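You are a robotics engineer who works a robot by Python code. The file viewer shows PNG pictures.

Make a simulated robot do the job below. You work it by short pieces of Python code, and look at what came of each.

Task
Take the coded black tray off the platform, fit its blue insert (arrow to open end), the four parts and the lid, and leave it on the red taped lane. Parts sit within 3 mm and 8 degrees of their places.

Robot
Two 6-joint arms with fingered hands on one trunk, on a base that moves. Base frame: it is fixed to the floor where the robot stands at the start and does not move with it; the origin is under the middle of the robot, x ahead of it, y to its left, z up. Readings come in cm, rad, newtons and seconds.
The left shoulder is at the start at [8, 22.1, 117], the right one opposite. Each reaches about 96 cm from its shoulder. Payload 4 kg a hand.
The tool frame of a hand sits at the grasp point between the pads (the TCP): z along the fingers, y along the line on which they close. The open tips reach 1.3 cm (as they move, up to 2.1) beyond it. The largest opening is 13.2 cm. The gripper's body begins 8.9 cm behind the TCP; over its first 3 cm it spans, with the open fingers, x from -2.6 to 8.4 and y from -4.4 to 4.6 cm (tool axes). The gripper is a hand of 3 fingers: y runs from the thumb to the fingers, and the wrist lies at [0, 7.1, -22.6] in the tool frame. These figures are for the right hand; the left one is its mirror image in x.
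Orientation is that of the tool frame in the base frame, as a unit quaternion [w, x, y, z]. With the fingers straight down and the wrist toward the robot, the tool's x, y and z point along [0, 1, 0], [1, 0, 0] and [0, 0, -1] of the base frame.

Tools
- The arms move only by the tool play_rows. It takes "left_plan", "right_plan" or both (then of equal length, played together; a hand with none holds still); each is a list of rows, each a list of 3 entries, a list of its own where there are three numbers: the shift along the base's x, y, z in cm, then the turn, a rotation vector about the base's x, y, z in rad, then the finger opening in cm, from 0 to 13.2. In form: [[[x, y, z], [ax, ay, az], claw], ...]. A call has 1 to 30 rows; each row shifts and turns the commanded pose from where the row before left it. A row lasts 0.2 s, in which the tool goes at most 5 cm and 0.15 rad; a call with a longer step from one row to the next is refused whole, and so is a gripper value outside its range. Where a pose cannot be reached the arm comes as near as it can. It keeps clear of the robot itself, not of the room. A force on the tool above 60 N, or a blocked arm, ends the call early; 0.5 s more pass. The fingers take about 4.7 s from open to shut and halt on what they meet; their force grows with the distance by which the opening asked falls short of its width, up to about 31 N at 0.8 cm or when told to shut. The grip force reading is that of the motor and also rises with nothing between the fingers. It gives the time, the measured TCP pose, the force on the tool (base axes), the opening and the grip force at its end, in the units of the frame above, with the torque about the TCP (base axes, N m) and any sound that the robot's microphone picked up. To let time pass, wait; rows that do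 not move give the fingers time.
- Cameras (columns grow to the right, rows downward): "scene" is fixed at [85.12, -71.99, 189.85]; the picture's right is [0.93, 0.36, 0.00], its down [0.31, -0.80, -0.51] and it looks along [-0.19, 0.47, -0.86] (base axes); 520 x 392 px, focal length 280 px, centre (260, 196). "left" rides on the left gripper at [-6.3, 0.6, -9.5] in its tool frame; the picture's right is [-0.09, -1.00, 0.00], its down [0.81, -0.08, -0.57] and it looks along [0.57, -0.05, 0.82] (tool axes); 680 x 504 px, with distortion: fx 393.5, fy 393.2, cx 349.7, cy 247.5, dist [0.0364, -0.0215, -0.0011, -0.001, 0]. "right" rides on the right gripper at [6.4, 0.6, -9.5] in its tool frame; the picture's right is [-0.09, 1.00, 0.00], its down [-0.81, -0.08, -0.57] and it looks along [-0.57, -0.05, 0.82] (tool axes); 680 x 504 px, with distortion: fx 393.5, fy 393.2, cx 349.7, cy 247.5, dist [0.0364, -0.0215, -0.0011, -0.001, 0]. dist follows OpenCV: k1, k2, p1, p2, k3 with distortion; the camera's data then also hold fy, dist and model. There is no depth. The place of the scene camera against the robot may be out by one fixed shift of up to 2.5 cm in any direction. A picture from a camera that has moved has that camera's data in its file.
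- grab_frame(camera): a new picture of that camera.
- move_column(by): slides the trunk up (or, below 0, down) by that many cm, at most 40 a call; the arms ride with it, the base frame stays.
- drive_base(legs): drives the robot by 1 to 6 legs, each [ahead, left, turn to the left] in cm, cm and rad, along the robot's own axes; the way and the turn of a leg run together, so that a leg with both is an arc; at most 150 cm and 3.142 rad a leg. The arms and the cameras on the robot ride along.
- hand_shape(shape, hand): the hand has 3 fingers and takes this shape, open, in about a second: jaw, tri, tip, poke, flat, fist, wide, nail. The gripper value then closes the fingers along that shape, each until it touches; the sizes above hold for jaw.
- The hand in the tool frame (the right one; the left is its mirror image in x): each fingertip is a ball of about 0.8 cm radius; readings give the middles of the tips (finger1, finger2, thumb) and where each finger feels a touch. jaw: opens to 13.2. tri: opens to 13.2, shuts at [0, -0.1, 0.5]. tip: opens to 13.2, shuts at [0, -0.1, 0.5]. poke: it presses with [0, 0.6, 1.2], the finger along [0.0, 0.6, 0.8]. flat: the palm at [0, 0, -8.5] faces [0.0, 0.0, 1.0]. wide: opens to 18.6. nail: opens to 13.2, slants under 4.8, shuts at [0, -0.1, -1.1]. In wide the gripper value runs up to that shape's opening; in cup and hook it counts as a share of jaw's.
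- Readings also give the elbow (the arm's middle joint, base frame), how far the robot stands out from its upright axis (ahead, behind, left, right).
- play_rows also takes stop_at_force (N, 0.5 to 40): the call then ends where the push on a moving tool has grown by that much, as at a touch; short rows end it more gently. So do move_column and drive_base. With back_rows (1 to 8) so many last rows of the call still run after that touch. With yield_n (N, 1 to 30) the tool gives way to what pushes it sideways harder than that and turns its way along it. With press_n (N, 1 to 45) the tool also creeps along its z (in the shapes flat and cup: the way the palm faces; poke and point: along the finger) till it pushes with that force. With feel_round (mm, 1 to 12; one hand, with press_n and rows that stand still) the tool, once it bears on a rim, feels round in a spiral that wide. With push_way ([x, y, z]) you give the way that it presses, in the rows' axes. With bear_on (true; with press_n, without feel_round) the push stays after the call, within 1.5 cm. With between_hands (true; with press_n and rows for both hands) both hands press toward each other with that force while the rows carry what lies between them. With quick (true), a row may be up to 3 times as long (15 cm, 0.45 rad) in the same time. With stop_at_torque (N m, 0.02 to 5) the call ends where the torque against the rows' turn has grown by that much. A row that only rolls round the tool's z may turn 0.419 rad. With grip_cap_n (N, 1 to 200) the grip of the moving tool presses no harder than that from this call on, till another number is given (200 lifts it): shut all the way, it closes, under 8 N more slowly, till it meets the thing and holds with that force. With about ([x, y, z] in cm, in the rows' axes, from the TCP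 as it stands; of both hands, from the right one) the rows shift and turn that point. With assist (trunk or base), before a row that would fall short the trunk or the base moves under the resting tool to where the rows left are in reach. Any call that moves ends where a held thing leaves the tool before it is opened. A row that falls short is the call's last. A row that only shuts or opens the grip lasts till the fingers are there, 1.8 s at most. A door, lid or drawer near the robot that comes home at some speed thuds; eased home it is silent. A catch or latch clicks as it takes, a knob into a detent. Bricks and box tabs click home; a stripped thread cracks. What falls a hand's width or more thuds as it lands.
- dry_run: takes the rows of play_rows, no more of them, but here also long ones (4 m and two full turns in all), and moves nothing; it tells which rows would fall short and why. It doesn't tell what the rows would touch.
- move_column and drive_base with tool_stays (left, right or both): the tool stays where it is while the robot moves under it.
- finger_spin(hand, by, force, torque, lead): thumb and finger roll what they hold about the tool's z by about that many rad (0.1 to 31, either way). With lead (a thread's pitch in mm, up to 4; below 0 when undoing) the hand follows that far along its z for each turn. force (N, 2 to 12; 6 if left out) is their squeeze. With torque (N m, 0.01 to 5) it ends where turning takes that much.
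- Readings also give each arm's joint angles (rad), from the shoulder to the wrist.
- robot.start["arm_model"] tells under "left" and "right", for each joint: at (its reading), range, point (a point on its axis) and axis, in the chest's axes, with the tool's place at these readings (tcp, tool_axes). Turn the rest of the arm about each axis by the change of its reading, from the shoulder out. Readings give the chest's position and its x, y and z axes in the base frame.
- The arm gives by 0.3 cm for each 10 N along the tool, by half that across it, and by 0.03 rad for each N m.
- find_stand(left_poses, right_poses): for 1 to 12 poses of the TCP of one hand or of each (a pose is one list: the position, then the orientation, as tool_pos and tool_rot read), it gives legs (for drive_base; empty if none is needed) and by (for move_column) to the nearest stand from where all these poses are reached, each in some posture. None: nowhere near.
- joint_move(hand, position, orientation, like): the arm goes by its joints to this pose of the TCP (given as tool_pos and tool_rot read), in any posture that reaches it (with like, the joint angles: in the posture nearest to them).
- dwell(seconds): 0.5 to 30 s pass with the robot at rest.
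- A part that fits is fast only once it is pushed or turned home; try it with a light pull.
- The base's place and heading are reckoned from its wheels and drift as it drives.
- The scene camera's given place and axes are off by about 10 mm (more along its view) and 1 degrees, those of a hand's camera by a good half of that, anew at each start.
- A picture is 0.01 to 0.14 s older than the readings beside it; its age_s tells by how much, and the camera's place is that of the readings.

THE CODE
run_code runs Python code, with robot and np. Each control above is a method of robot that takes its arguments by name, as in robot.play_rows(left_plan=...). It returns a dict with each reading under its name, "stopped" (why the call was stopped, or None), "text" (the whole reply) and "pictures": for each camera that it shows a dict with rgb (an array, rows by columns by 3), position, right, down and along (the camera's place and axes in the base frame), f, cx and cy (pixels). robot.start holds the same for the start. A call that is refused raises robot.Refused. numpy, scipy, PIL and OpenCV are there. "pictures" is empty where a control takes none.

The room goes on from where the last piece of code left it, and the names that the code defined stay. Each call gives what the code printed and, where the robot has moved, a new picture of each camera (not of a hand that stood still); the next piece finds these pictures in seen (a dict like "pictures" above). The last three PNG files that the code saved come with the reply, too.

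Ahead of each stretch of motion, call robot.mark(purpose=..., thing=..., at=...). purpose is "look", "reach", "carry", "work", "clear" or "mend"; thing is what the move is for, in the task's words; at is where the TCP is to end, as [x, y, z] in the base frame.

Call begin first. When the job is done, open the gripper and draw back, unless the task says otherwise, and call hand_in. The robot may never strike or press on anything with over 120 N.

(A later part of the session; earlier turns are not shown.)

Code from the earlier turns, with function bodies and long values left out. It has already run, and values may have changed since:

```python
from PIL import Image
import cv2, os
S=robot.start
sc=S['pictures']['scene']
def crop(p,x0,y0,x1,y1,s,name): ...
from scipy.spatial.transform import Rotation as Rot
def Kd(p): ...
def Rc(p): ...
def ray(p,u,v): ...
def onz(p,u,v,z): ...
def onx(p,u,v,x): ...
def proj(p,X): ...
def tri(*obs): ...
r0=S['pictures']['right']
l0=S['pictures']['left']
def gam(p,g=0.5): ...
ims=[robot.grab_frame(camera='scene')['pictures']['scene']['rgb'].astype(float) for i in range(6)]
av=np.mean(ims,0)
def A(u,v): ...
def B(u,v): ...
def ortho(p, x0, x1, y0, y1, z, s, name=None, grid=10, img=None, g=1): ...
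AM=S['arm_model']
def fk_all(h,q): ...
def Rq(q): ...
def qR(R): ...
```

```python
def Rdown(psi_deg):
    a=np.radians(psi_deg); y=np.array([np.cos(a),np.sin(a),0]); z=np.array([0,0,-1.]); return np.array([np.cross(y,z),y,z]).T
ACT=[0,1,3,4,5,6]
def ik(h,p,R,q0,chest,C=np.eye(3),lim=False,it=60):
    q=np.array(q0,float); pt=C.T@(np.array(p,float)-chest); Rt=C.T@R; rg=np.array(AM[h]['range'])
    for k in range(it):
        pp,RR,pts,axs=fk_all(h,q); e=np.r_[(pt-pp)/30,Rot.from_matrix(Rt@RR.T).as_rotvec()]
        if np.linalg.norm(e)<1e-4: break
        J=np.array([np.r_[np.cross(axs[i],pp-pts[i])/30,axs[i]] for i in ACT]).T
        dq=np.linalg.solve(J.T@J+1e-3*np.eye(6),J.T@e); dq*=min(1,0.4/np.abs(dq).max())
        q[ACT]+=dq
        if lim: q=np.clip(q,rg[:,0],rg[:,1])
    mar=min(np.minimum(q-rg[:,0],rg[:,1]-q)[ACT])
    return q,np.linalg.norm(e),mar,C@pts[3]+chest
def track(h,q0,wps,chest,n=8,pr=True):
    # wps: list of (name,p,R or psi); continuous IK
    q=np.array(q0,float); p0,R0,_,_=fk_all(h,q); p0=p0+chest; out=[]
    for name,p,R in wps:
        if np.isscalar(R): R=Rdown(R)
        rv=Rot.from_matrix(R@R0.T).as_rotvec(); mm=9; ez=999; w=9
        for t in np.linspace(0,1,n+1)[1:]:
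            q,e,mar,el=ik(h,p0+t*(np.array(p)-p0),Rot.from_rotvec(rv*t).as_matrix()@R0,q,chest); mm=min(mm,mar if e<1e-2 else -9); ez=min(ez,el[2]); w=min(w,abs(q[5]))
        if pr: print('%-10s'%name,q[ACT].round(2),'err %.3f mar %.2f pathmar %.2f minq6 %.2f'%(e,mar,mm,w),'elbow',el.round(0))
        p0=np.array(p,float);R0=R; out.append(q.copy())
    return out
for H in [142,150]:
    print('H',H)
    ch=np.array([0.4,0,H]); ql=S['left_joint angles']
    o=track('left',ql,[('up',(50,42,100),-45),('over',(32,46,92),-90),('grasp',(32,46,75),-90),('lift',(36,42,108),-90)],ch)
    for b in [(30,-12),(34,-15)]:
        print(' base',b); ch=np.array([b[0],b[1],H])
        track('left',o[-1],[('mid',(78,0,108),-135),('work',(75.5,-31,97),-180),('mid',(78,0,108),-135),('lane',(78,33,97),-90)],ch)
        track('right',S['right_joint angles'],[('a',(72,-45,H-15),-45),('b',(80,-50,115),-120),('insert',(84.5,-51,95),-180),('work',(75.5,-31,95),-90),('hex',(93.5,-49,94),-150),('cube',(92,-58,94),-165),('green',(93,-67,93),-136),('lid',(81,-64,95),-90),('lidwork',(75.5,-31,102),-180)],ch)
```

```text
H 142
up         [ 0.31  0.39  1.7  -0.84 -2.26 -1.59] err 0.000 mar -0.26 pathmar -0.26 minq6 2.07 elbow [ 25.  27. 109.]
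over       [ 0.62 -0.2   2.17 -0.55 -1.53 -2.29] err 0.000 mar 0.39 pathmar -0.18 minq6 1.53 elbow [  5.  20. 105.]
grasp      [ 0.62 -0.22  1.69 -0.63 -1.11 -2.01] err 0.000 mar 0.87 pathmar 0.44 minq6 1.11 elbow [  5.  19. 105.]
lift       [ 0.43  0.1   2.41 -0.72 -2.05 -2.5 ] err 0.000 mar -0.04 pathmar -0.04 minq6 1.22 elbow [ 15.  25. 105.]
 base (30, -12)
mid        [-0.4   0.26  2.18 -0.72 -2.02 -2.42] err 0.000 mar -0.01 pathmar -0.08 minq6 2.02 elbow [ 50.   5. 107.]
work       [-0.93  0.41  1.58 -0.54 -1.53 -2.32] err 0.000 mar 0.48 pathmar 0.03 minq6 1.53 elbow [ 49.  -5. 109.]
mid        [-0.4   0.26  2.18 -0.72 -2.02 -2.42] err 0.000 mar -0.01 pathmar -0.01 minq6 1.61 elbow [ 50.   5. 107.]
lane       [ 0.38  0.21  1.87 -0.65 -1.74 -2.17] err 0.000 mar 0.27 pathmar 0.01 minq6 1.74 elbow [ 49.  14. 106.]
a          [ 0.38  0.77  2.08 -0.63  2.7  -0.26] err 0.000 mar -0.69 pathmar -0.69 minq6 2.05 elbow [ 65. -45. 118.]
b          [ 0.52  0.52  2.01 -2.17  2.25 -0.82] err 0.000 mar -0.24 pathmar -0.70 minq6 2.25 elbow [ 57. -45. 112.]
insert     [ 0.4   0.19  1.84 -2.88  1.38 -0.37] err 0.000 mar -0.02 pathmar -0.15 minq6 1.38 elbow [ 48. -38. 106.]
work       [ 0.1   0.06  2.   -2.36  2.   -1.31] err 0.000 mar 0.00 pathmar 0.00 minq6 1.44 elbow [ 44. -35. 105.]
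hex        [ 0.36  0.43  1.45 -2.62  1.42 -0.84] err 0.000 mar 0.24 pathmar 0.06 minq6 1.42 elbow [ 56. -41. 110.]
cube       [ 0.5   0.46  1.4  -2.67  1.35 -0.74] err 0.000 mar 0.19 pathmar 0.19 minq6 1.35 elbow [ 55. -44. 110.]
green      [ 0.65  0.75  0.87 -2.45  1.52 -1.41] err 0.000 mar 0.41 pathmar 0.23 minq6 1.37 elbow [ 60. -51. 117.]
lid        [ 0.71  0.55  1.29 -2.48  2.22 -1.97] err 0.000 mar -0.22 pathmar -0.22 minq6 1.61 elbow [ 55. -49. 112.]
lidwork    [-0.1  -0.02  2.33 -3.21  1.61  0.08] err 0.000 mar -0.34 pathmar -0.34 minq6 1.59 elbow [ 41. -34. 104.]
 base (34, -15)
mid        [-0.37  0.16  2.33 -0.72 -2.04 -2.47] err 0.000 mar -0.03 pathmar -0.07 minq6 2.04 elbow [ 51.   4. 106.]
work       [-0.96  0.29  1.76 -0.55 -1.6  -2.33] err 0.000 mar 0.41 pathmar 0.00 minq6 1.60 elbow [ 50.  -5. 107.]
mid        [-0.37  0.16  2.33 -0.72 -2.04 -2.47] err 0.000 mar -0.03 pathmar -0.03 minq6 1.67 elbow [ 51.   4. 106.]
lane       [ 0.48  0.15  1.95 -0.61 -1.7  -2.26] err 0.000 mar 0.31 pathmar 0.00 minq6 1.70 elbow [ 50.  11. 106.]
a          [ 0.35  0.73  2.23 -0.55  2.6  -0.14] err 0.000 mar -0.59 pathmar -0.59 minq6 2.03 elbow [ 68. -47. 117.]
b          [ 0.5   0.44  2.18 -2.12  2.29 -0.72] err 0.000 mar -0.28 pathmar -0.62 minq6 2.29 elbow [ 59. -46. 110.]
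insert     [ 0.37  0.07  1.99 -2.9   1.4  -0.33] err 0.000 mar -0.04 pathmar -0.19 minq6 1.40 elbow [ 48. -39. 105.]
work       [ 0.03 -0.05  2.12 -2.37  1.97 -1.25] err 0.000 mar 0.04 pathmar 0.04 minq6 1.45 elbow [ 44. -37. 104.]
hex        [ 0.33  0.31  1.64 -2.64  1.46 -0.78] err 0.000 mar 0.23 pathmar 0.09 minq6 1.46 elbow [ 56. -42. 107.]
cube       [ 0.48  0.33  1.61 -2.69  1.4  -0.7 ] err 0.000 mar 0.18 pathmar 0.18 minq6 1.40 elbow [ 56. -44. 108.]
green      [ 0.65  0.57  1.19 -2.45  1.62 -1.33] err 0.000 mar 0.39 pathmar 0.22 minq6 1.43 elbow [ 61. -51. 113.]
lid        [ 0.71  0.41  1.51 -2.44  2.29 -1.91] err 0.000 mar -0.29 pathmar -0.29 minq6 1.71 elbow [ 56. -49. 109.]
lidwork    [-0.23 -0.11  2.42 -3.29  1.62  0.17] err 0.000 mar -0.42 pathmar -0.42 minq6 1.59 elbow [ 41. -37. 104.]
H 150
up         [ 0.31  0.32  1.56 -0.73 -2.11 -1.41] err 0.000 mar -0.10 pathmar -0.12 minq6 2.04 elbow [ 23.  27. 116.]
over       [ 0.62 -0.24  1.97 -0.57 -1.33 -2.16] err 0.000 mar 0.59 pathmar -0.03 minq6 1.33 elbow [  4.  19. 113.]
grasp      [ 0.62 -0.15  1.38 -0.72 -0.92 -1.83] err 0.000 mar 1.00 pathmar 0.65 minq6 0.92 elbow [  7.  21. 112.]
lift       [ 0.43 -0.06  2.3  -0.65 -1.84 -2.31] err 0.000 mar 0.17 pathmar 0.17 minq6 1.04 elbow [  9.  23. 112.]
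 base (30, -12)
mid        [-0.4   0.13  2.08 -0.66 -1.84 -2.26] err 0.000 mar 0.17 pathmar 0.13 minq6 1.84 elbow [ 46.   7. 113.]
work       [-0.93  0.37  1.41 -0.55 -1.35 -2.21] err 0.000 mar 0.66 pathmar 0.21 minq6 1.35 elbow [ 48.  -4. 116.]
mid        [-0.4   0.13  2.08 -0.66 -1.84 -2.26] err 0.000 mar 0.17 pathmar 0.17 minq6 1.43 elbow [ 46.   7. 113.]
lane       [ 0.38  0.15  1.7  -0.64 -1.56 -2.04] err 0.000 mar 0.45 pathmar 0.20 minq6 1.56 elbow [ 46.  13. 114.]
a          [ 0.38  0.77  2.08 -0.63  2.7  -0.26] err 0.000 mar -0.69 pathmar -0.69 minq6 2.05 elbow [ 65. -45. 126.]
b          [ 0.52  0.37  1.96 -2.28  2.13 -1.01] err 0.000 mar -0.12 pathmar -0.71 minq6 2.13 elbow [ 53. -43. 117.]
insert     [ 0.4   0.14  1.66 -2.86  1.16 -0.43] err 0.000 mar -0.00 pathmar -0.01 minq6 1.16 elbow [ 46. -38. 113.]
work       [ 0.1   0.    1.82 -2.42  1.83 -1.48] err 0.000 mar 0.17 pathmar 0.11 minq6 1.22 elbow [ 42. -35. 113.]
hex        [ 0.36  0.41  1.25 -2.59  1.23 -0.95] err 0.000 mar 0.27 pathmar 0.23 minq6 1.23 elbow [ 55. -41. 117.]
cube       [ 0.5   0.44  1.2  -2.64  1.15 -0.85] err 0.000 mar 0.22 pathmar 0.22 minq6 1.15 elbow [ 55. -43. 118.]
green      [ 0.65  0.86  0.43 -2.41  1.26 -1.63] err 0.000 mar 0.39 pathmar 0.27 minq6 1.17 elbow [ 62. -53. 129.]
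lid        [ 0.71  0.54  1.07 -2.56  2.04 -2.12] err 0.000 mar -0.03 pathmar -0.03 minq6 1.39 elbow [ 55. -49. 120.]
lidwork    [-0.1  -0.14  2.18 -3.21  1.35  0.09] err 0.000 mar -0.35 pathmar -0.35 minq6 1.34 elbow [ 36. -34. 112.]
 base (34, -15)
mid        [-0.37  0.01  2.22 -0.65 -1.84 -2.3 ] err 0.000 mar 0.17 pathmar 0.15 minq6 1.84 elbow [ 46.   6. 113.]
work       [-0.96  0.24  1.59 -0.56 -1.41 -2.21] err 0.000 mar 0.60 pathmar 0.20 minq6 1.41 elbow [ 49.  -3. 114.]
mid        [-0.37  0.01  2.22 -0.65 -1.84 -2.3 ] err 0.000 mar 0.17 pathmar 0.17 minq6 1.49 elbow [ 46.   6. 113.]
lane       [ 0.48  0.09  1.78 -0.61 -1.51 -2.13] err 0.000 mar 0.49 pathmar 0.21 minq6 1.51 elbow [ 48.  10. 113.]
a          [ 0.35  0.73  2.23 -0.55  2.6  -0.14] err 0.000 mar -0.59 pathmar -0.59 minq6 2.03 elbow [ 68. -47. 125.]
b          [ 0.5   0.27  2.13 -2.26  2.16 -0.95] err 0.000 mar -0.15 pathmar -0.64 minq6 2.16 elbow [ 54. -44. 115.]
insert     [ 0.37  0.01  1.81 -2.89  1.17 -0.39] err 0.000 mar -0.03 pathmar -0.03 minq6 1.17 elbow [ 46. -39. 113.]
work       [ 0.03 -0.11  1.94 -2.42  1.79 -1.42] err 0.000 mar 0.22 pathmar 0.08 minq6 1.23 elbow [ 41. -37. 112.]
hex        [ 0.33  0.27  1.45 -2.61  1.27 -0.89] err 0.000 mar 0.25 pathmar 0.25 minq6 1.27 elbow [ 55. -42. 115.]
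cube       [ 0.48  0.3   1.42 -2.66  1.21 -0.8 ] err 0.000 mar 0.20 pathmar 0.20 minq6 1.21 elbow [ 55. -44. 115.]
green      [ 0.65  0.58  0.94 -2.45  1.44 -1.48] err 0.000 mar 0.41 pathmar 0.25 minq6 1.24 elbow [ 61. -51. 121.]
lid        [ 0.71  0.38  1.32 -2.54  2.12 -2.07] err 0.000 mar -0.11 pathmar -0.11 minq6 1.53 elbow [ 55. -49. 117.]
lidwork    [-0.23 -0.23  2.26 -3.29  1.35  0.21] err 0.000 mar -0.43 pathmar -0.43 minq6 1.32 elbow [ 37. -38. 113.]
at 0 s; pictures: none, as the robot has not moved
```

```python
def draw(p,pts,box,s,name,lines=(),g=1,img=None):
    x0,y0,x1,y1=box
    im=np.array(Image.fromarray(gam(p['rgb'] if img is None else img,g)).crop(box).resize((int((x1-x0)*s),int((y1-y0)*s)),Image.BICUBIC))
    T=lambda uv:(int(round((uv[0]+.5-x0)*s-.5)),int(round((uv[1]+.5-y0)*s-.5)))
    if len(pts):
        for uv in proj(p,pts): cv2.circle(im,T(uv),3,(255,0,0),-1)
    cols=[(255,255,0),(0,255,255),(255,0,255),(0,255,0),(255,128,0)]
    for k,L in enumerate(lines):
        L=np.array(L,float); 
        for a,b in zip(L[:-1],L[1:]):
            uv=proj(p,np.linspace(a,b,6))
            for c,d in zip(uv[:-1],uv[1:]): cv2.line(im,T(c),T(d),cols[k%5],1,cv2.LINE_AA)
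    Image.fromarray(im).save(name)
C=np.array(S['chest axes']).T
p,R,pts,axs=fk_all('left',S['left_joint angles'])
P=[C@x+S['chest position'] for x in [pts[3],pts[5],pts[6]]]
tips=[np.array(S['left_tool_pos'])+Rq(S['left_tool_rot'])@np.array(t) for t in S['left_fingertips']]
print(P,tips)
draw(sc,P+tips,(190,90,320,160),10,'a.png',lines=[[P[0]-5*axs[3],P[0]+5*axs[3]],[P[1]-4*axs[5],P[1]+4*axs[5]]],img=av,g=0.7)
```

```text
[array([20.904, 25.938, 81.755]), array([53.38 , 35.983, 87.124]), array([51.801, 37.06 , 80.387])] [array([64.285, 38.646, 66.664]), array([64.134, 40.971, 67.041]), array([50.84 , 40.383, 60.254])]
at 0 s; pictures: a.png
```

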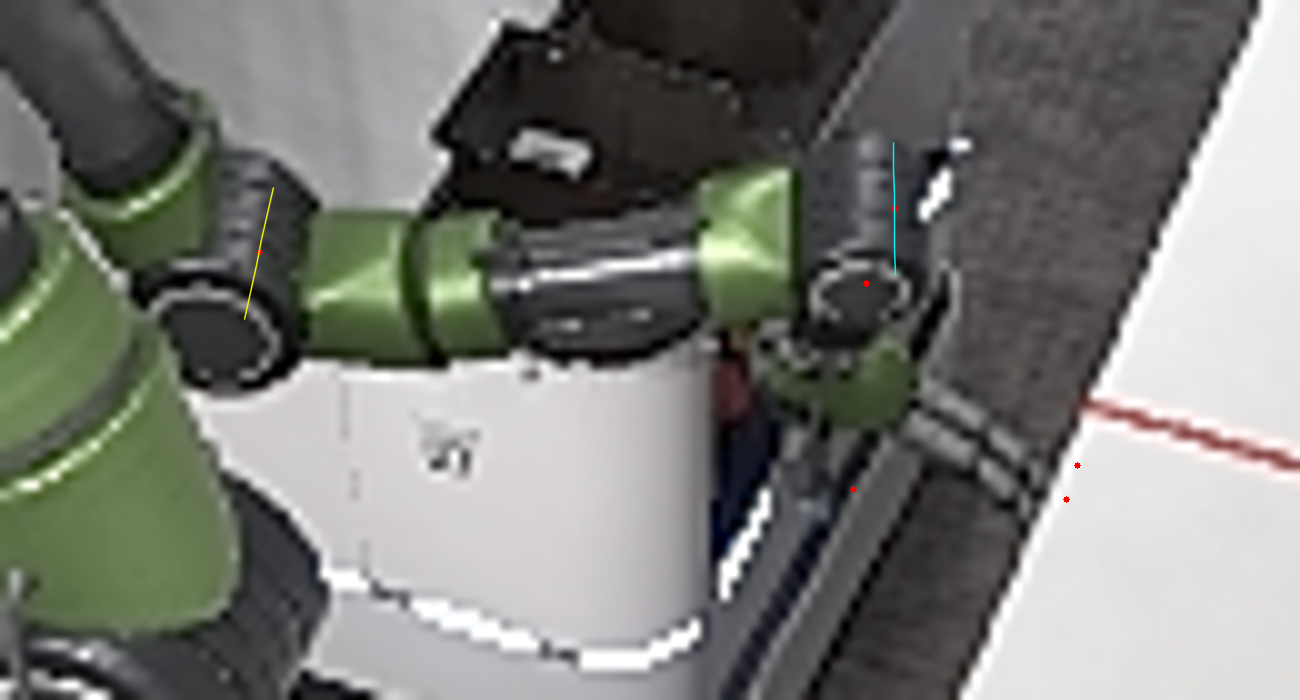

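```python
sc2=dict(sc); sc2['position']=sc['position']+np.array([2.1,0,0])
def evalst(bx,by,H,th,yw,pr=False):
    ch=np.array([bx+.4,by,H]); W=np.array([77.5,yw,0]); res=[]
    A=[0.3,0.2,1.6,0]; 
    qa=[0.3,0.2,0,1.6,-2.6,1.4,-0.9]; qb=[0.3,0.2,0,1.6,-0.5,-1.4,-2.3]; ql=[0,0.2,0,1.6,-0.6,-1.4,-2.2]
    L=[('ins','right',(86,-51,93),-180,qa),('ins+','right',(86,-51,103),-170,qa),('w','right',W+[0,0,93],-90+th,qa),('w+','right',W+[2,4,103],-90+th,qa),
       ('hex','right',(95.5,-48.5,92),-150,qa),('cube','right',(94.3,-57.6,92),-165,qa),('green','right',(95,-67.4,91.5),-136,qa),
       ('lid','right',(83,-64,93),90,qb),('lid+','right',(83,-64,106),90,qb),('lw','right',W+[0,0,100],180+th,qb),('lw+','right',W+[0,0,106],180+th,qb),
       ('Lw','left',W+[0,0,95],180+th,ql),('Lw+','left',W+[0,0,110],180+th,ql),('Lm','left',(78,0,110),-135,ql),('Ll','left',(80,34,95),-90,ql)]
    for n,h,p,ps,q0 in L:
        q,e,mar,el=ik(h,p,Rdown(ps),q0,ch); res.append(mar if e<1e-2 else -1)
        if pr: print(n,q[ACT].round(2),round(mar,2),el.round(0))
    return min(res)
out=[]
for bx in [30,34,38]:
  for by in [-6,-10,-14]:
    for H in [148,153]:
        out.append((evalst(bx,by,H,0,-27),bx,by,H))
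print(sorted(out)[::-1])
evalst(36,-9,152,0,-27,True)
ortho(sc2,64,104,-80,30,90,12,'a.png',img=av,grid=5)
ortho(sc2,-50,80,-50,70,22,7,'b.png',img=av,grid=10)
```

```text
[(np.float64(0.048322354149907376), 38, -10, 153), (np.float64(0.029602220295826154), 38, -14, 153), (np.float64(0.00903439964567454), 38, -14, 148), (np.float64(0.0037275152981877113), 34, -14, 153), (np.float64(0.0009091081830026049), 34, -10, 148), (np.float64(-0.016037277082714407), 34, -14, 148), (np.float64(-0.0317306931042074), 38, -10, 148), (np.float64(-0.03602160597182413), 30, -14, 148), (np.float64(-0.1029392405890528), 38, -6, 148), (-1, 38, -6, 153), (-1, 34, -6, 153), (-1, 34, -6, 148), (-1, 34, -10, 153), (-1, 30, -6, 153), (-1, 30, -6, 148), (-1, 30, -10, 153), (-1, 30, -10, 148), (-1, 30, -14, 153)]
ins [ 0.52  0.05  1.65 -2.78  1.1  -0.58] 0.08 [ 49. -34. 115.]
ins+ [ 0.54  0.11  1.87 -2.7   1.44 -0.65] 0.16 [ 51. -35. 115.]
w [ 0.09 -0.13  1.84 -2.44  1.74 -1.54] 0.27 [ 43. -31. 114.]
w+ [-0.03 -0.03  2.03 -2.4   1.88 -1.26] 0.12 [ 47. -31. 114.]
hex [ 0.43  0.32  1.26 -2.55  1.21 -1.06] 0.32 [ 58. -38. 118.]
cube [ 0.58  0.38  1.17 -2.58  1.12 -0.98] 0.28 [ 59. -41. 119.]
green [ 0.73  0.9   0.25 -2.39  1.21 -1.8 ] 0.22 [ 68. -53. 133.]
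lid [ 0.59  0.23  1.43 -0.6  -1.28 -2.09] 0.73 [ 54. -38. 116.]
lid+ [ 0.59  0.28  1.73 -0.57 -1.58 -2.29] 0.42 [ 56. -39. 117.]
lw [-0.16 -0.29  2.19 -0.11 -1.21 -2.98] 0.02 [ 37. -32. 115.]
lw+ [-0.16 -0.23  2.33 -0.1  -1.41 -3.01] -0.0 [ 39. -32. 115.]
Lw [-0.99  0.27  1.44 -0.59 -1.32 -2.11] 0.69 [ 52.   2. 117.]
Lw+ [-0.99  0.36  1.75 -0.57 -1.66 -2.34] 0.34 [ 53.  -1. 118.]
Lm [-0.56  0.02  2.2  -0.73 -1.93 -2.17] 0.07 [ 48.  11. 115.]
Ll [ 0.37  0.01  1.76 -0.65 -1.49 -1.98] 0.51 [ 48.  15. 115.]
at 0 s; pictures: a.png, b.png
```

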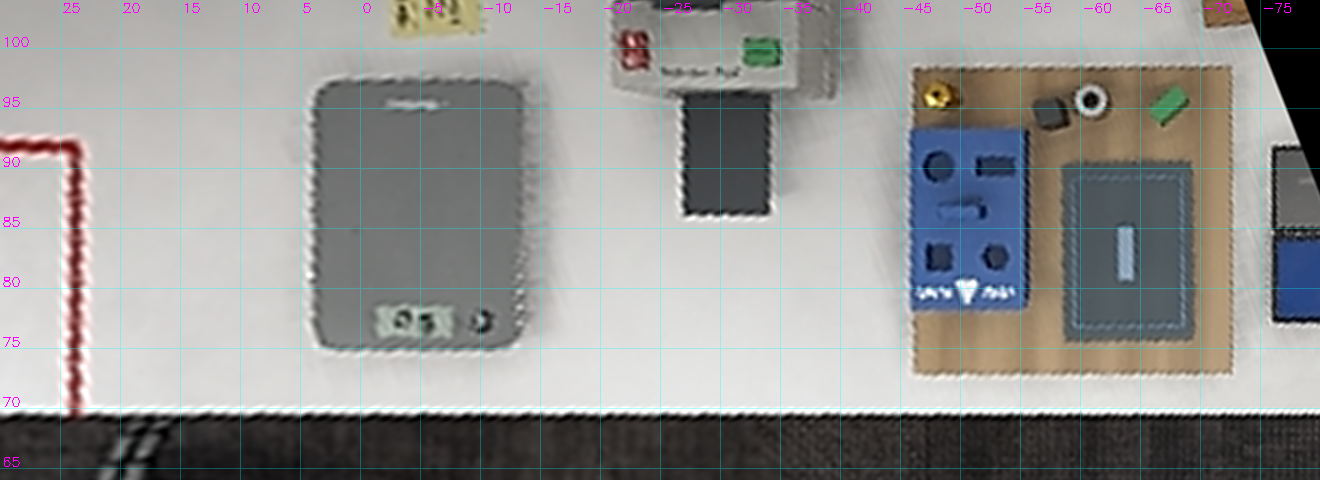

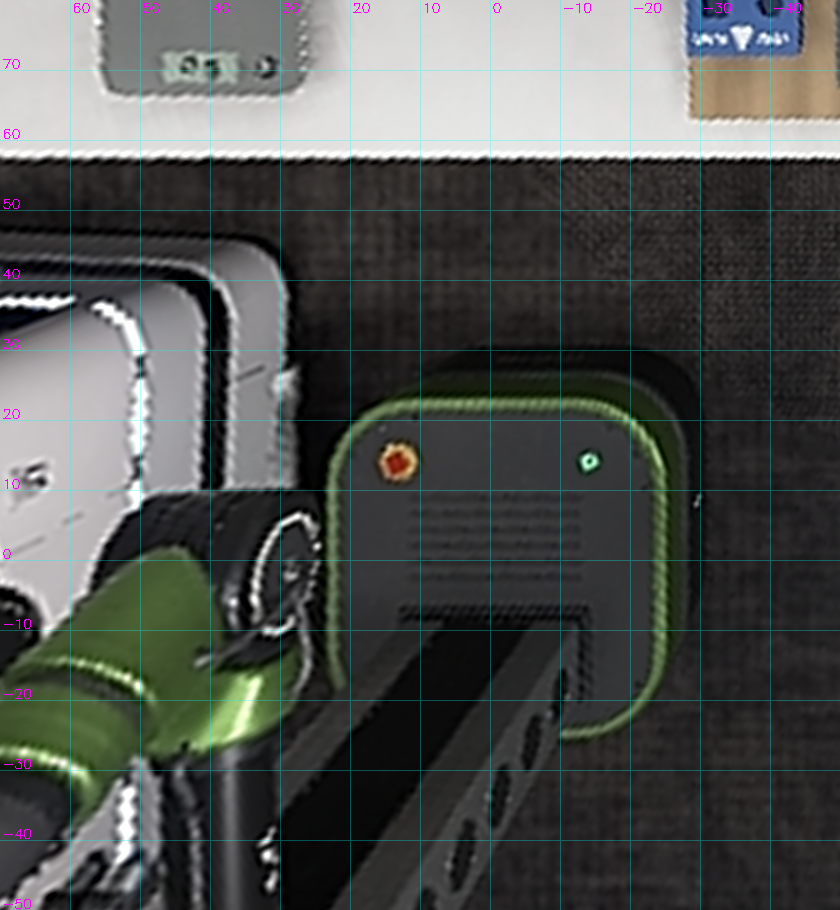

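```python
from scipy.interpolate import CubicSpline, PchipInterpolator
from scipy.spatial.transform import Slerp
ST=dict(S); OPEN={'left':13.2,'right':13.2}; LOG=[]
def upd(r,pr=True,hs=('left','right')):
    for k,v in r.items():
        if k!='pictures': ST[k]=v
    LOG.append({k:v for k,v in r.items() if k!='pictures'})
    if pr:
        print('t',r.get('time_s'),'stopped',r.get('stopped'),'chest',ST['chest position'])
        for h in hs:
            R=Rq(ST[h+'_tool_rot'])
            print(' ',h,ST[h+'_tool_pos'],'psi %.1f'%np.degrees(np.arctan2(R[1,1],R[0,1])),'z',R[:,2].round(3),'F',ST[h+'_force'],'M',ST[h+'_moment'],'open',ST[h+'_opening'],'gf',ST[h+'_grasp_force'],'q',ST[h+'_joint angles'])
    return r
def pose(h): return np.array(ST[h+'_tool_pos'],float),Rq(ST[h+'_tool_rot'])
def shot(cam,n=4):
    rs=[robot.grab_frame(camera=cam) for i in range(n)]
    p=dict(rs[-1]['pictures'][cam]); p['rgb']=np.mean([r['pictures'][cam]['rgb'].astype(np.float32) for r in rs],0).round().astype(np.uint8)
    if cam!='scene': p['tool']=pose(cam)
    return p
evalst(40,-12,151,-5,-29,True)
robot.mark(purpose='reach',thing='coded black tray',at=[34,46,76])
r=upd(robot.move_column(by=34)); print(r['text'])
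```

```text
ins [ 0.5  -0.08  1.82 -2.8   1.14 -0.55] 0.07 [ 49. -34. 113.]
ins+ [ 0.53 -0.01  2.04 -2.71  1.48 -0.62] 0.15 [ 51. -36. 114.]
w [ 0.07 -0.25  1.98 -2.44  1.68 -1.45] 0.32 [ 43. -34. 114.]
w+ [-0.07 -0.14  2.18 -2.42  1.83 -1.15] 0.17 [ 47. -34. 113.]
hex [ 0.41  0.18  1.49 -2.57  1.26 -1.  ] 0.29 [ 58. -38. 115.]
cube [ 0.57  0.23  1.42 -2.61  1.2  -0.92] 0.26 [ 59. -41. 115.]
green [ 0.74  0.55  0.92 -2.44  1.46 -1.59] 0.42 [ 65. -50. 121.]
lid [ 0.58  0.09  1.63 -0.59 -1.34 -2.13] 0.67 [ 54. -38. 114.]
lid+ [ 0.58  0.17  1.92 -0.57 -1.65 -2.33] 0.36 [ 57. -40. 115.]
lw [-0.25 -0.38  2.29 -0.23 -1.25 -2.8 ] 0.2 [ 38. -37. 115.]
lw+ [-0.25 -0.32  2.43 -0.22 -1.44 -2.85] 0.14 [ 40. -36. 114.]
Lw [-1.05  0.17  1.59 -0.57 -1.35 -2.18] 0.65 [ 53.   1. 115.]
Lw+ [-1.04  0.29  1.89 -0.56 -1.71 -2.4 ] 0.3 [ 55.  -2. 116.]
Lm [-0.54 -0.09  2.36 -0.74 -1.96 -2.21] 0.05 [ 49.  10. 113.]
Ll [ 0.49 -0.05  1.85 -0.61 -1.45 -2.09] 0.55 [ 50.  11. 113.]
t 4.6 stopped None chest [0.39, 0.0, 150.81]
  left [57.35, 39.97, 97.81] psi -2.6 z [ 0.45   0.161 -0.879] F [-0.3, 1.3, 0.2] M [-0.01, 0.02, 0.0] open 13.17 gf 0.0 q [0.3, 0.262, 0.0, 1.573, -0.234, -2.0, -0.321]
  right [26.73, -21.03, 158.19] psi 0.1 z [ 0.  0. -1.] F [0.5, 0.0, 0.1] M [0.04, 0.01, 0.02] open 13.18 gf 0.2 q [-0.04, 1.408, 0.0, 2.208, -0.028, 1.972, 0.019]
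time_s: 4.6
left_tool_pos: [57.35, 39.97, 97.81]
left_tool_rot: [0.105, 0.686, 0.685, 0.223]
left_force: [-0.3, 1.3, 0.2]
left_moment: [-0.01, 0.02, 0.0]
left_opening: 13.17
left_grasp_force: 0.0
left_shape: jaw
left_fingertips: [[-1.18, 7.43, 0.48], [1.18, 7.37, 0.46], [-0.01, -7.52, 0.37]]
left_joint angles: [0.3, 0.262, 0.0, 1.573, -0.234, -2.0, -0.321]
left_elbow: [20.7, 26.09, 115.55]
right_tool_pos: [26.73, -21.03, 158.19]
right_tool_rot: [0.0, 0.707, 0.708, 0.0]
right_force: [0.5, 0.0, 0.1]
right_moment: [0.04, 0.01, 0.02]
right_opening: 13.18
right_grasp_force: 0.2
right_shape: jaw
right_fingertips: [[1.16, 7.38, 0.51], [-1.12, 7.42, 0.5], [0.04, -7.43, 0.38]]
right_joint angles: [-0.04, 1.408, 0.0, 2.208, -0.028, 1.972, 0.019]
right_elbow: [45.55, -20.43, 148.65]
trunk travel left (down, up): [-76.2, 7.8]
robot x, y, heading: [-0.07, 0.22, -0.001]
stands out: [65.5, 29.0, 42.4, 29.5]
chest position: [0.39, 0.0, 150.81]
chest axes: [[1.0, 0.0, -0.0027], [0.0, 1.0, -0.0004], [0.0027, 0.0004, 1.0]]
at 5 s; pictures: scene, right, left
```

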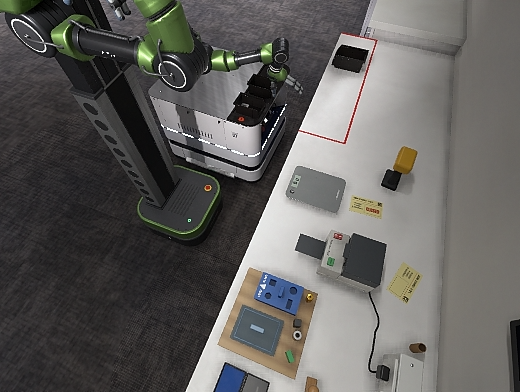

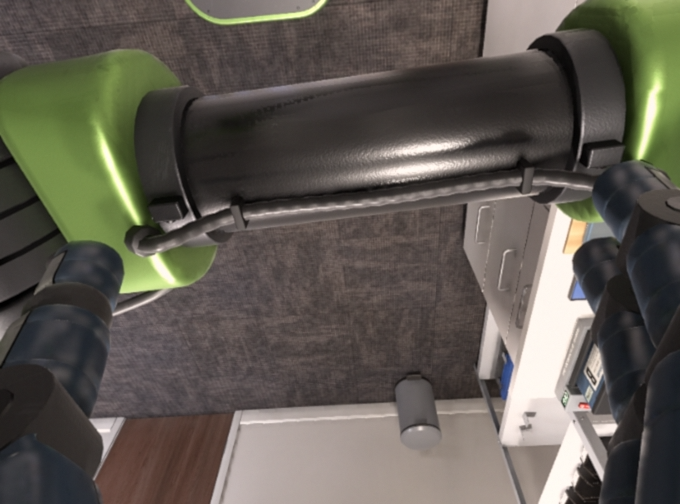

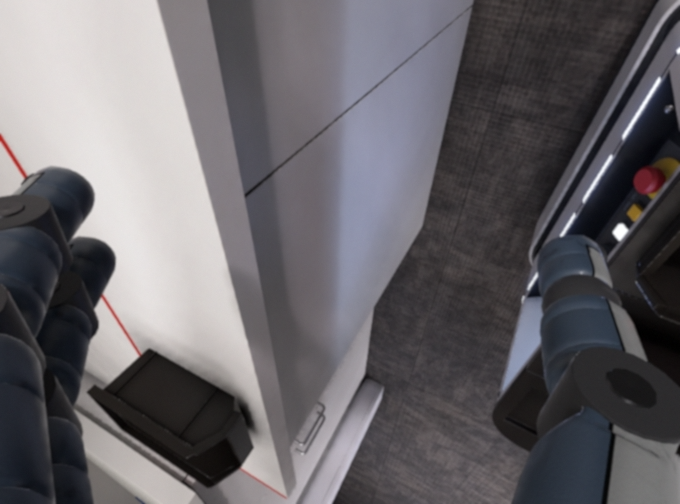

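```python
s1=shot('scene',6); l1=shot('left'); r1=shot('right')
crop(gam(s1,0.5),222,65,292,135,14,'a.png')
crop(gam(l1,0.5),70,330,300,504,5,'b.png')
for x in [69,70,71]:
    print(x,onx(l1,157,0,x),onx(l1,286,495,x),onx(r1,553,205,x),onx(r1,501,444,x))
print(tri((l1,286,495),(sc2,341,32.5)))
print(tri((l1,648,180),(l0,662,383)))
```

```text
69 [69.    37.063 92.547] [ 69.    112.971  91.44 ] [ 69.    -62.253  88.968] [  69.    -160.083   90.943]
70 [70.    37.365 91.699] [ 70.    118.32   90.519] [ 70.    -63.396  87.078] [  70.    -163.575   89.1  ]
71 [71.    37.668 90.852] [ 71.    123.669  89.598] [ 71.    -64.539  85.187] [  71.    -167.068   87.257]
(array([ 69.286, 111.388,  91.262]), [4.652717513337971, 1.1683917748281247])
(array([37.014, 62.24 , 44.828]), [1.3018925188531811, 2.0941072549984616])
at 5 s; pictures: a.png, b.png
```

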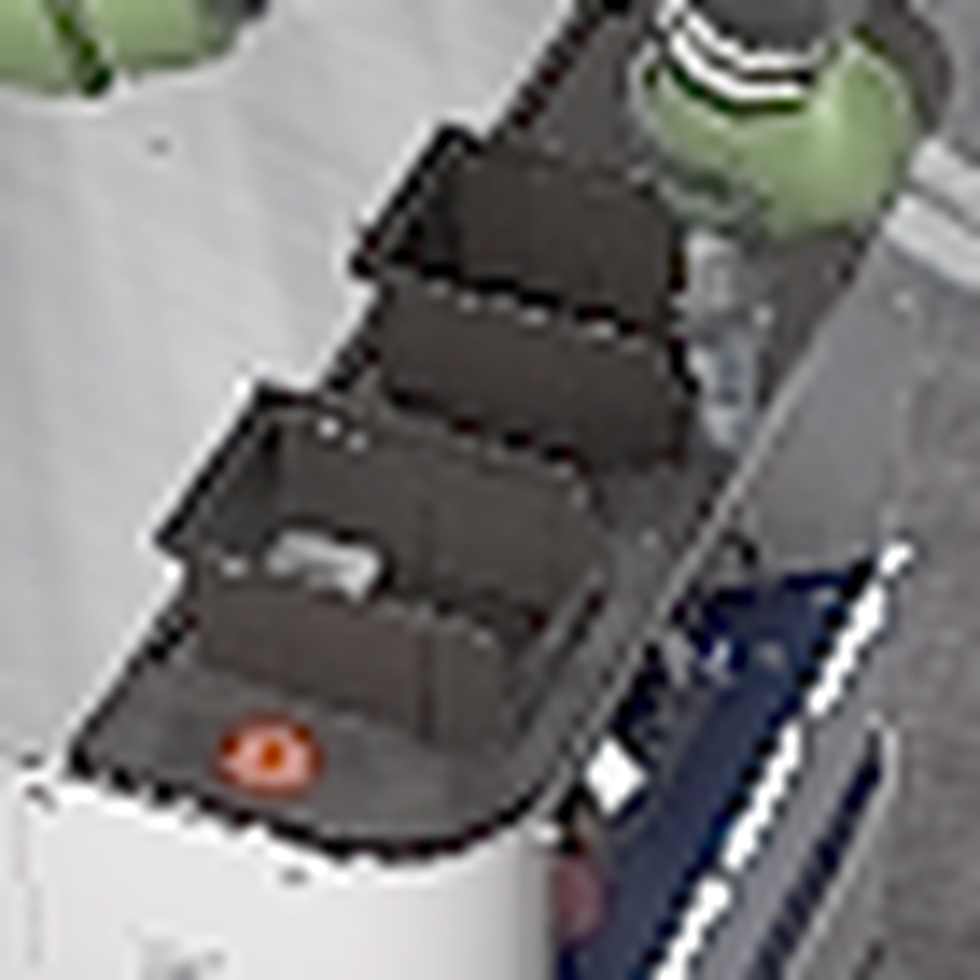

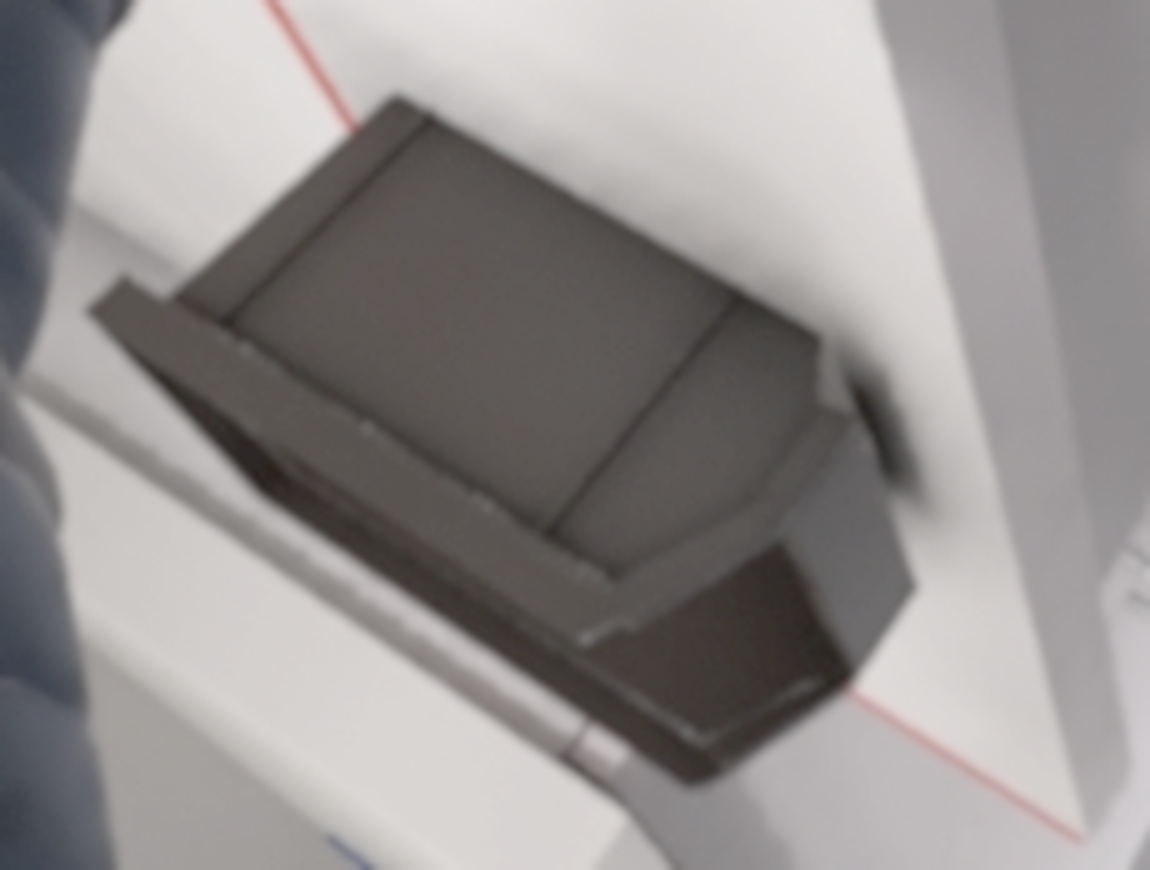

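```python
print('platform far corner',tri((l1,494,415),(sc2,289.5,70)))
def path(h,wps,n=None,vmax=4.2,wmax=0.135,ease=True,start=None,op0=None):
    # wps: list of (pos,R or psi,opening or None); smooth path, returns rows
    p0,R0=pose(h) if start is None else start
    P=[p0];Rs=[R0];O=[OPEN[h] if op0 is None else op0]
    for p,R,o in wps:
        P.append(np.array(p,float)); Rs.append(Rs[-1] if R is None else (Rdown(R) if np.isscalar(R) else R)); O.append(O[-1] if o is None else o)
    P=np.array(P); RR=Rot.from_matrix(np.array(Rs))
    d=[max(np.linalg.norm(P[i+1]-P[i])/vmax,(RR[i+1]*RR[i].inv()).magnitude()/wmax,1e-3) for i in range(len(P)-1)]
    T=np.r_[0,np.cumsum(d)]; fp=PchipInterpolator(T,P); fr=Slerp(T,RR)
    N=n or max(1,int(np.ceil(T[-1])))
    while True:
        w=np.ones(N)
        if ease and N>=4: w[0]=w[-1]=0.5
        if ease and N>=9: w[0]=w[-1]=0.35; w[1]=w[-2]=0.7
        t=np.clip(np.r_[0,np.cumsum(w)]/w.sum()*T[-1],0,T[-1])
        p=fp(t); r=fr(t); dp=np.diff(p,axis=0); dr=(r[1:]*r[:-1].inv()).as_rotvec()
        if n or (np.linalg.norm(dp,axis=1).max()<=min(4.95,vmax*1.15) and np.linalg.norm(dr,axis=1).max()<=min(0.149,wmax*1.1)): break
        N+=1
    o=np.interp(t[1:],T,O)
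    return [[dp[i].tolist(),dr[i].tolist(),float(o[i])] for i in range(N)]
def play(h,rows,pr=True,**kw):
    r=robot.play_rows(**{h+'_plan':rows},**kw); OPEN[h]=rows[-1][2]; return upd(r,pr,(h,))
def dry(h,rows):
    print(len(rows),'rows:',robot.dry_run(**{h+'_plan':rows})['text'][:700])
def simrows(h,rows,pr=True):
    p,R=pose(h); q=np.array(ST[h+'_joint angles']); ch=np.array(ST['chest position']); C=np.array(ST['chest axes']).T; out=[]
    for dp,dr,o in rows:
        p=p+dp; R=Rot.from_rotvec(dr).as_matrix()@R; q,e,mar,el=ik(h,p,R,q,ch,C); out.append(round(float(mar),2) if e<1e-2 else -9)
    if pr: print('margins',out,'q end',q[ACT].round(2),'elbow',el.round(0))
    return min(out)
rows=path('left',[((45,43,94),-48,None),((35,46,92),-90,None)])
m=simrows('left',rows); dry('left',rows)
```

```text
platform far corner (array([43.686, 92.36 , 70.768]), [4.231348656582067, 0.8477638992216293])
margins [-0.0, -0.02, -0.03, -0.03, -0.02, 0.01, 0.04, 0.08, 0.18, 0.29, 0.41, 0.53, 0.62, 0.66] q end [ 0.56 -0.17  1.89 -0.59 -1.35 -2.11] elbow [  6.  21. 113.]
14 rows: left hand would fall short: row 3 (row 3: joint 5 at its end (1 is at the shoulder); short by 1.9 cm and 0.14 rad; another posture of the arm reaches the last pose; with assist the robot looks for a place from which the rows are in reach)
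left fingertips at the last pose, as now bent (base frame): [[33.7, 38.7, 91.7], [36.1, 38.7, 91.7], [34.9, 53.6, 91.8]]
at 5 s; pictures: scene
```

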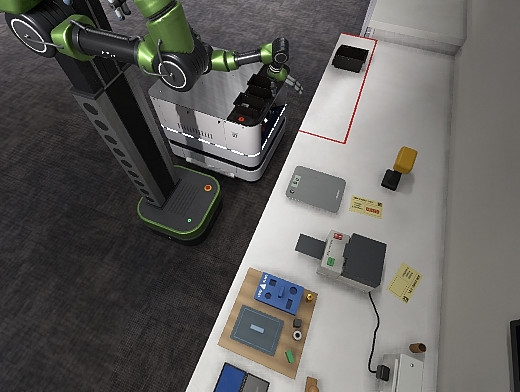

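```python
def fkw(h,q):
    ch=np.array(ST['chest position']); C=np.array(ST['chest axes']).T; p,R,pts,_=fk_all(h,q); return C@p+ch,C@R,pts@C.T+ch
def ikw(h,p,R,q0=None):
    if np.isscalar(R): R=Rdown(R)
    return ik(h,p,R,ST[h+'_joint angles'] if q0 is None else q0,np.array(ST['chest position']),np.array(ST['chest axes']).T)
def jpath(h,p,R,like=None,op=None,via=(),vmax=4.6,wmax=0.145,n=None,pr=False):
    if np.isscalar(R): R=Rdown(R)
    q0=np.array(ST[h+'_joint angles']); q1,e,mar,el=ikw(h,p,R,like); assert e<1e-2 and mar>0,(q1,e,mar)
    Q=np.array([q0]+list(via)+[q1]); f=PchipInterpolator(np.linspace(0,1,len(Q)),Q)
    ts=np.linspace(0,1,121); F=[fkw(h,f(t)) for t in ts]; p0,R0=pose(h)
    ep=p0-F[0][0]; er=(Rot.from_matrix(R0)*Rot.from_matrix(F[0][1]).inv()).as_rotvec()
    P=np.array([a[0]+ep*(1-t) for a,t in zip(F,ts)]); RR=Rot.from_rotvec(np.outer(1-ts,er))*Rot.from_matrix(np.array([a[1] for a in F]))
    d=np.maximum(np.linalg.norm(np.diff(P,axis=0),axis=1)/vmax,(RR[1:]*RR[:-1].inv()).magnitude()/wmax); T=np.r_[0,np.cumsum(d)]
    N=n or int(np.ceil(T[-1]+1.9)); w=np.ones(N); w[0]=w[-1]=0.35; w[1]=w[-2]=0.7
    t=np.clip(np.r_[0,np.cumsum(w)]/w.sum()*T[-1],0,T[-1]); pp=PchipInterpolator(T,P)(t); r=Slerp(T,RR)(t)
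    dp=np.diff(pp,axis=0); dr=(r[1:]*r[:-1].inv()).as_rotvec(); o=np.linspace(OPEN[h],OPEN[h] if op is None else op,N+1)[1:]
    if pr: print(np.c_[pp,r.as_matrix()[:,:,2]].round(1))
    return [[dp[i].tolist(),dr[i].tolist(),float(o[i])] for i in range(N)]
rows=jpath('left',(34,46,92),-90,like=[.56,-.17,0,1.89,-.59,-1.35,-2.11],pr=True)
t=robot.dry_run(left_plan=rows)['text']; print(t)
if 'fall short' not in t.split('\n')[0]:
    robot.mark(purpose='reach',thing='coded black tray',at=[34,46,76])
    play('left',rows)
```

```text
[[57.4 40.  97.8  0.4  0.2 -0.9]
 [57.  40.1 97.5  0.5  0.1 -0.9]
 [56.3 40.4 97.   0.5  0.1 -0.9]
 [55.  40.7 96.2  0.5  0.1 -0.9]
 [53.5 41.1 95.5  0.5  0.  -0.9]
 [51.9 41.4 94.9  0.5 -0.  -0.9]
 [50.  41.8 94.2  0.4 -0.1 -0.9]
 [48.  42.2 93.7  0.4 -0.1 -0.9]
 [45.9 42.6 93.1  0.3 -0.1 -0.9]
 [43.6 43.2 92.7  0.3 -0.1 -1. ]
 [41.3 43.8 92.3  0.2 -0.1 -1. ]
 [38.9 44.4 92.1  0.2 -0.1 -1. ]
 [36.5 45.2 92.   0.1 -0.  -1. ]
 [34.8 45.7 92.   0.  -0.  -1. ]
 [34.  46.  92.  -0.   0.  -1. ]]
every row is in reach
left fingertips at the last pose, as now bent (base frame): [[32.8, 38.7, 91.7], [35.2, 38.7, 91.7], [34.0, 53.6, 91.8]]
t 8.7 stopped None chest [0.31, -0.05, 150.96]
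  left [33.88, 46.08, 92.2] psi -90.1 z [-0.002 -0.002 -1.   ] F [-0.2, 0.4, 0.7] M [0.0, -0.02, 0.0] open 13.17 gf 0.0 q [0.581, -0.197, 0.0, 1.918, -0.583, -1.335, -2.128]
at 9 s; pictures: scene, left
```

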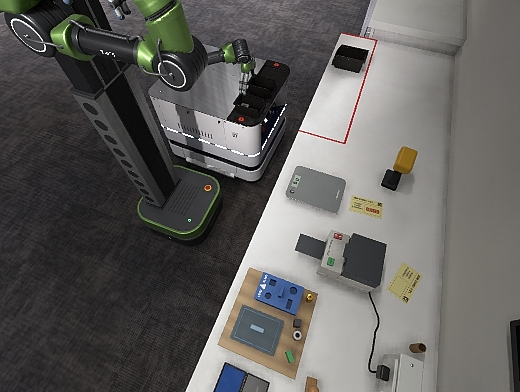

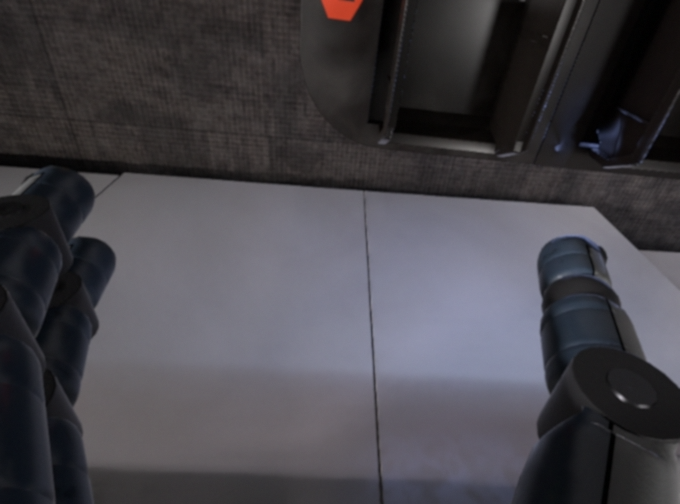

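```python
l2=shot('left',6); s2=shot('scene',6)
print(l2['position'])
crop(gam(l2,0.5),290,0,680,190,3.5,'a.png')
ortho(l2,26,48,32,76,78,30,'b.png',grid=2,g=0.5)
p,R=pose('left'); tips=[p+R@np.array(t) for t in ST['left_fingertips']]
draw(sc2,tips+[fkw('left',ST['left_joint angles'])[2][5]],(215,35,295,135),10,'c.png',img=s2['rgb'],g=0.55)
```

```text
[ 27.55  45.49 101.73]
at 9 s; pictures: a.png, b.png, c.png
```

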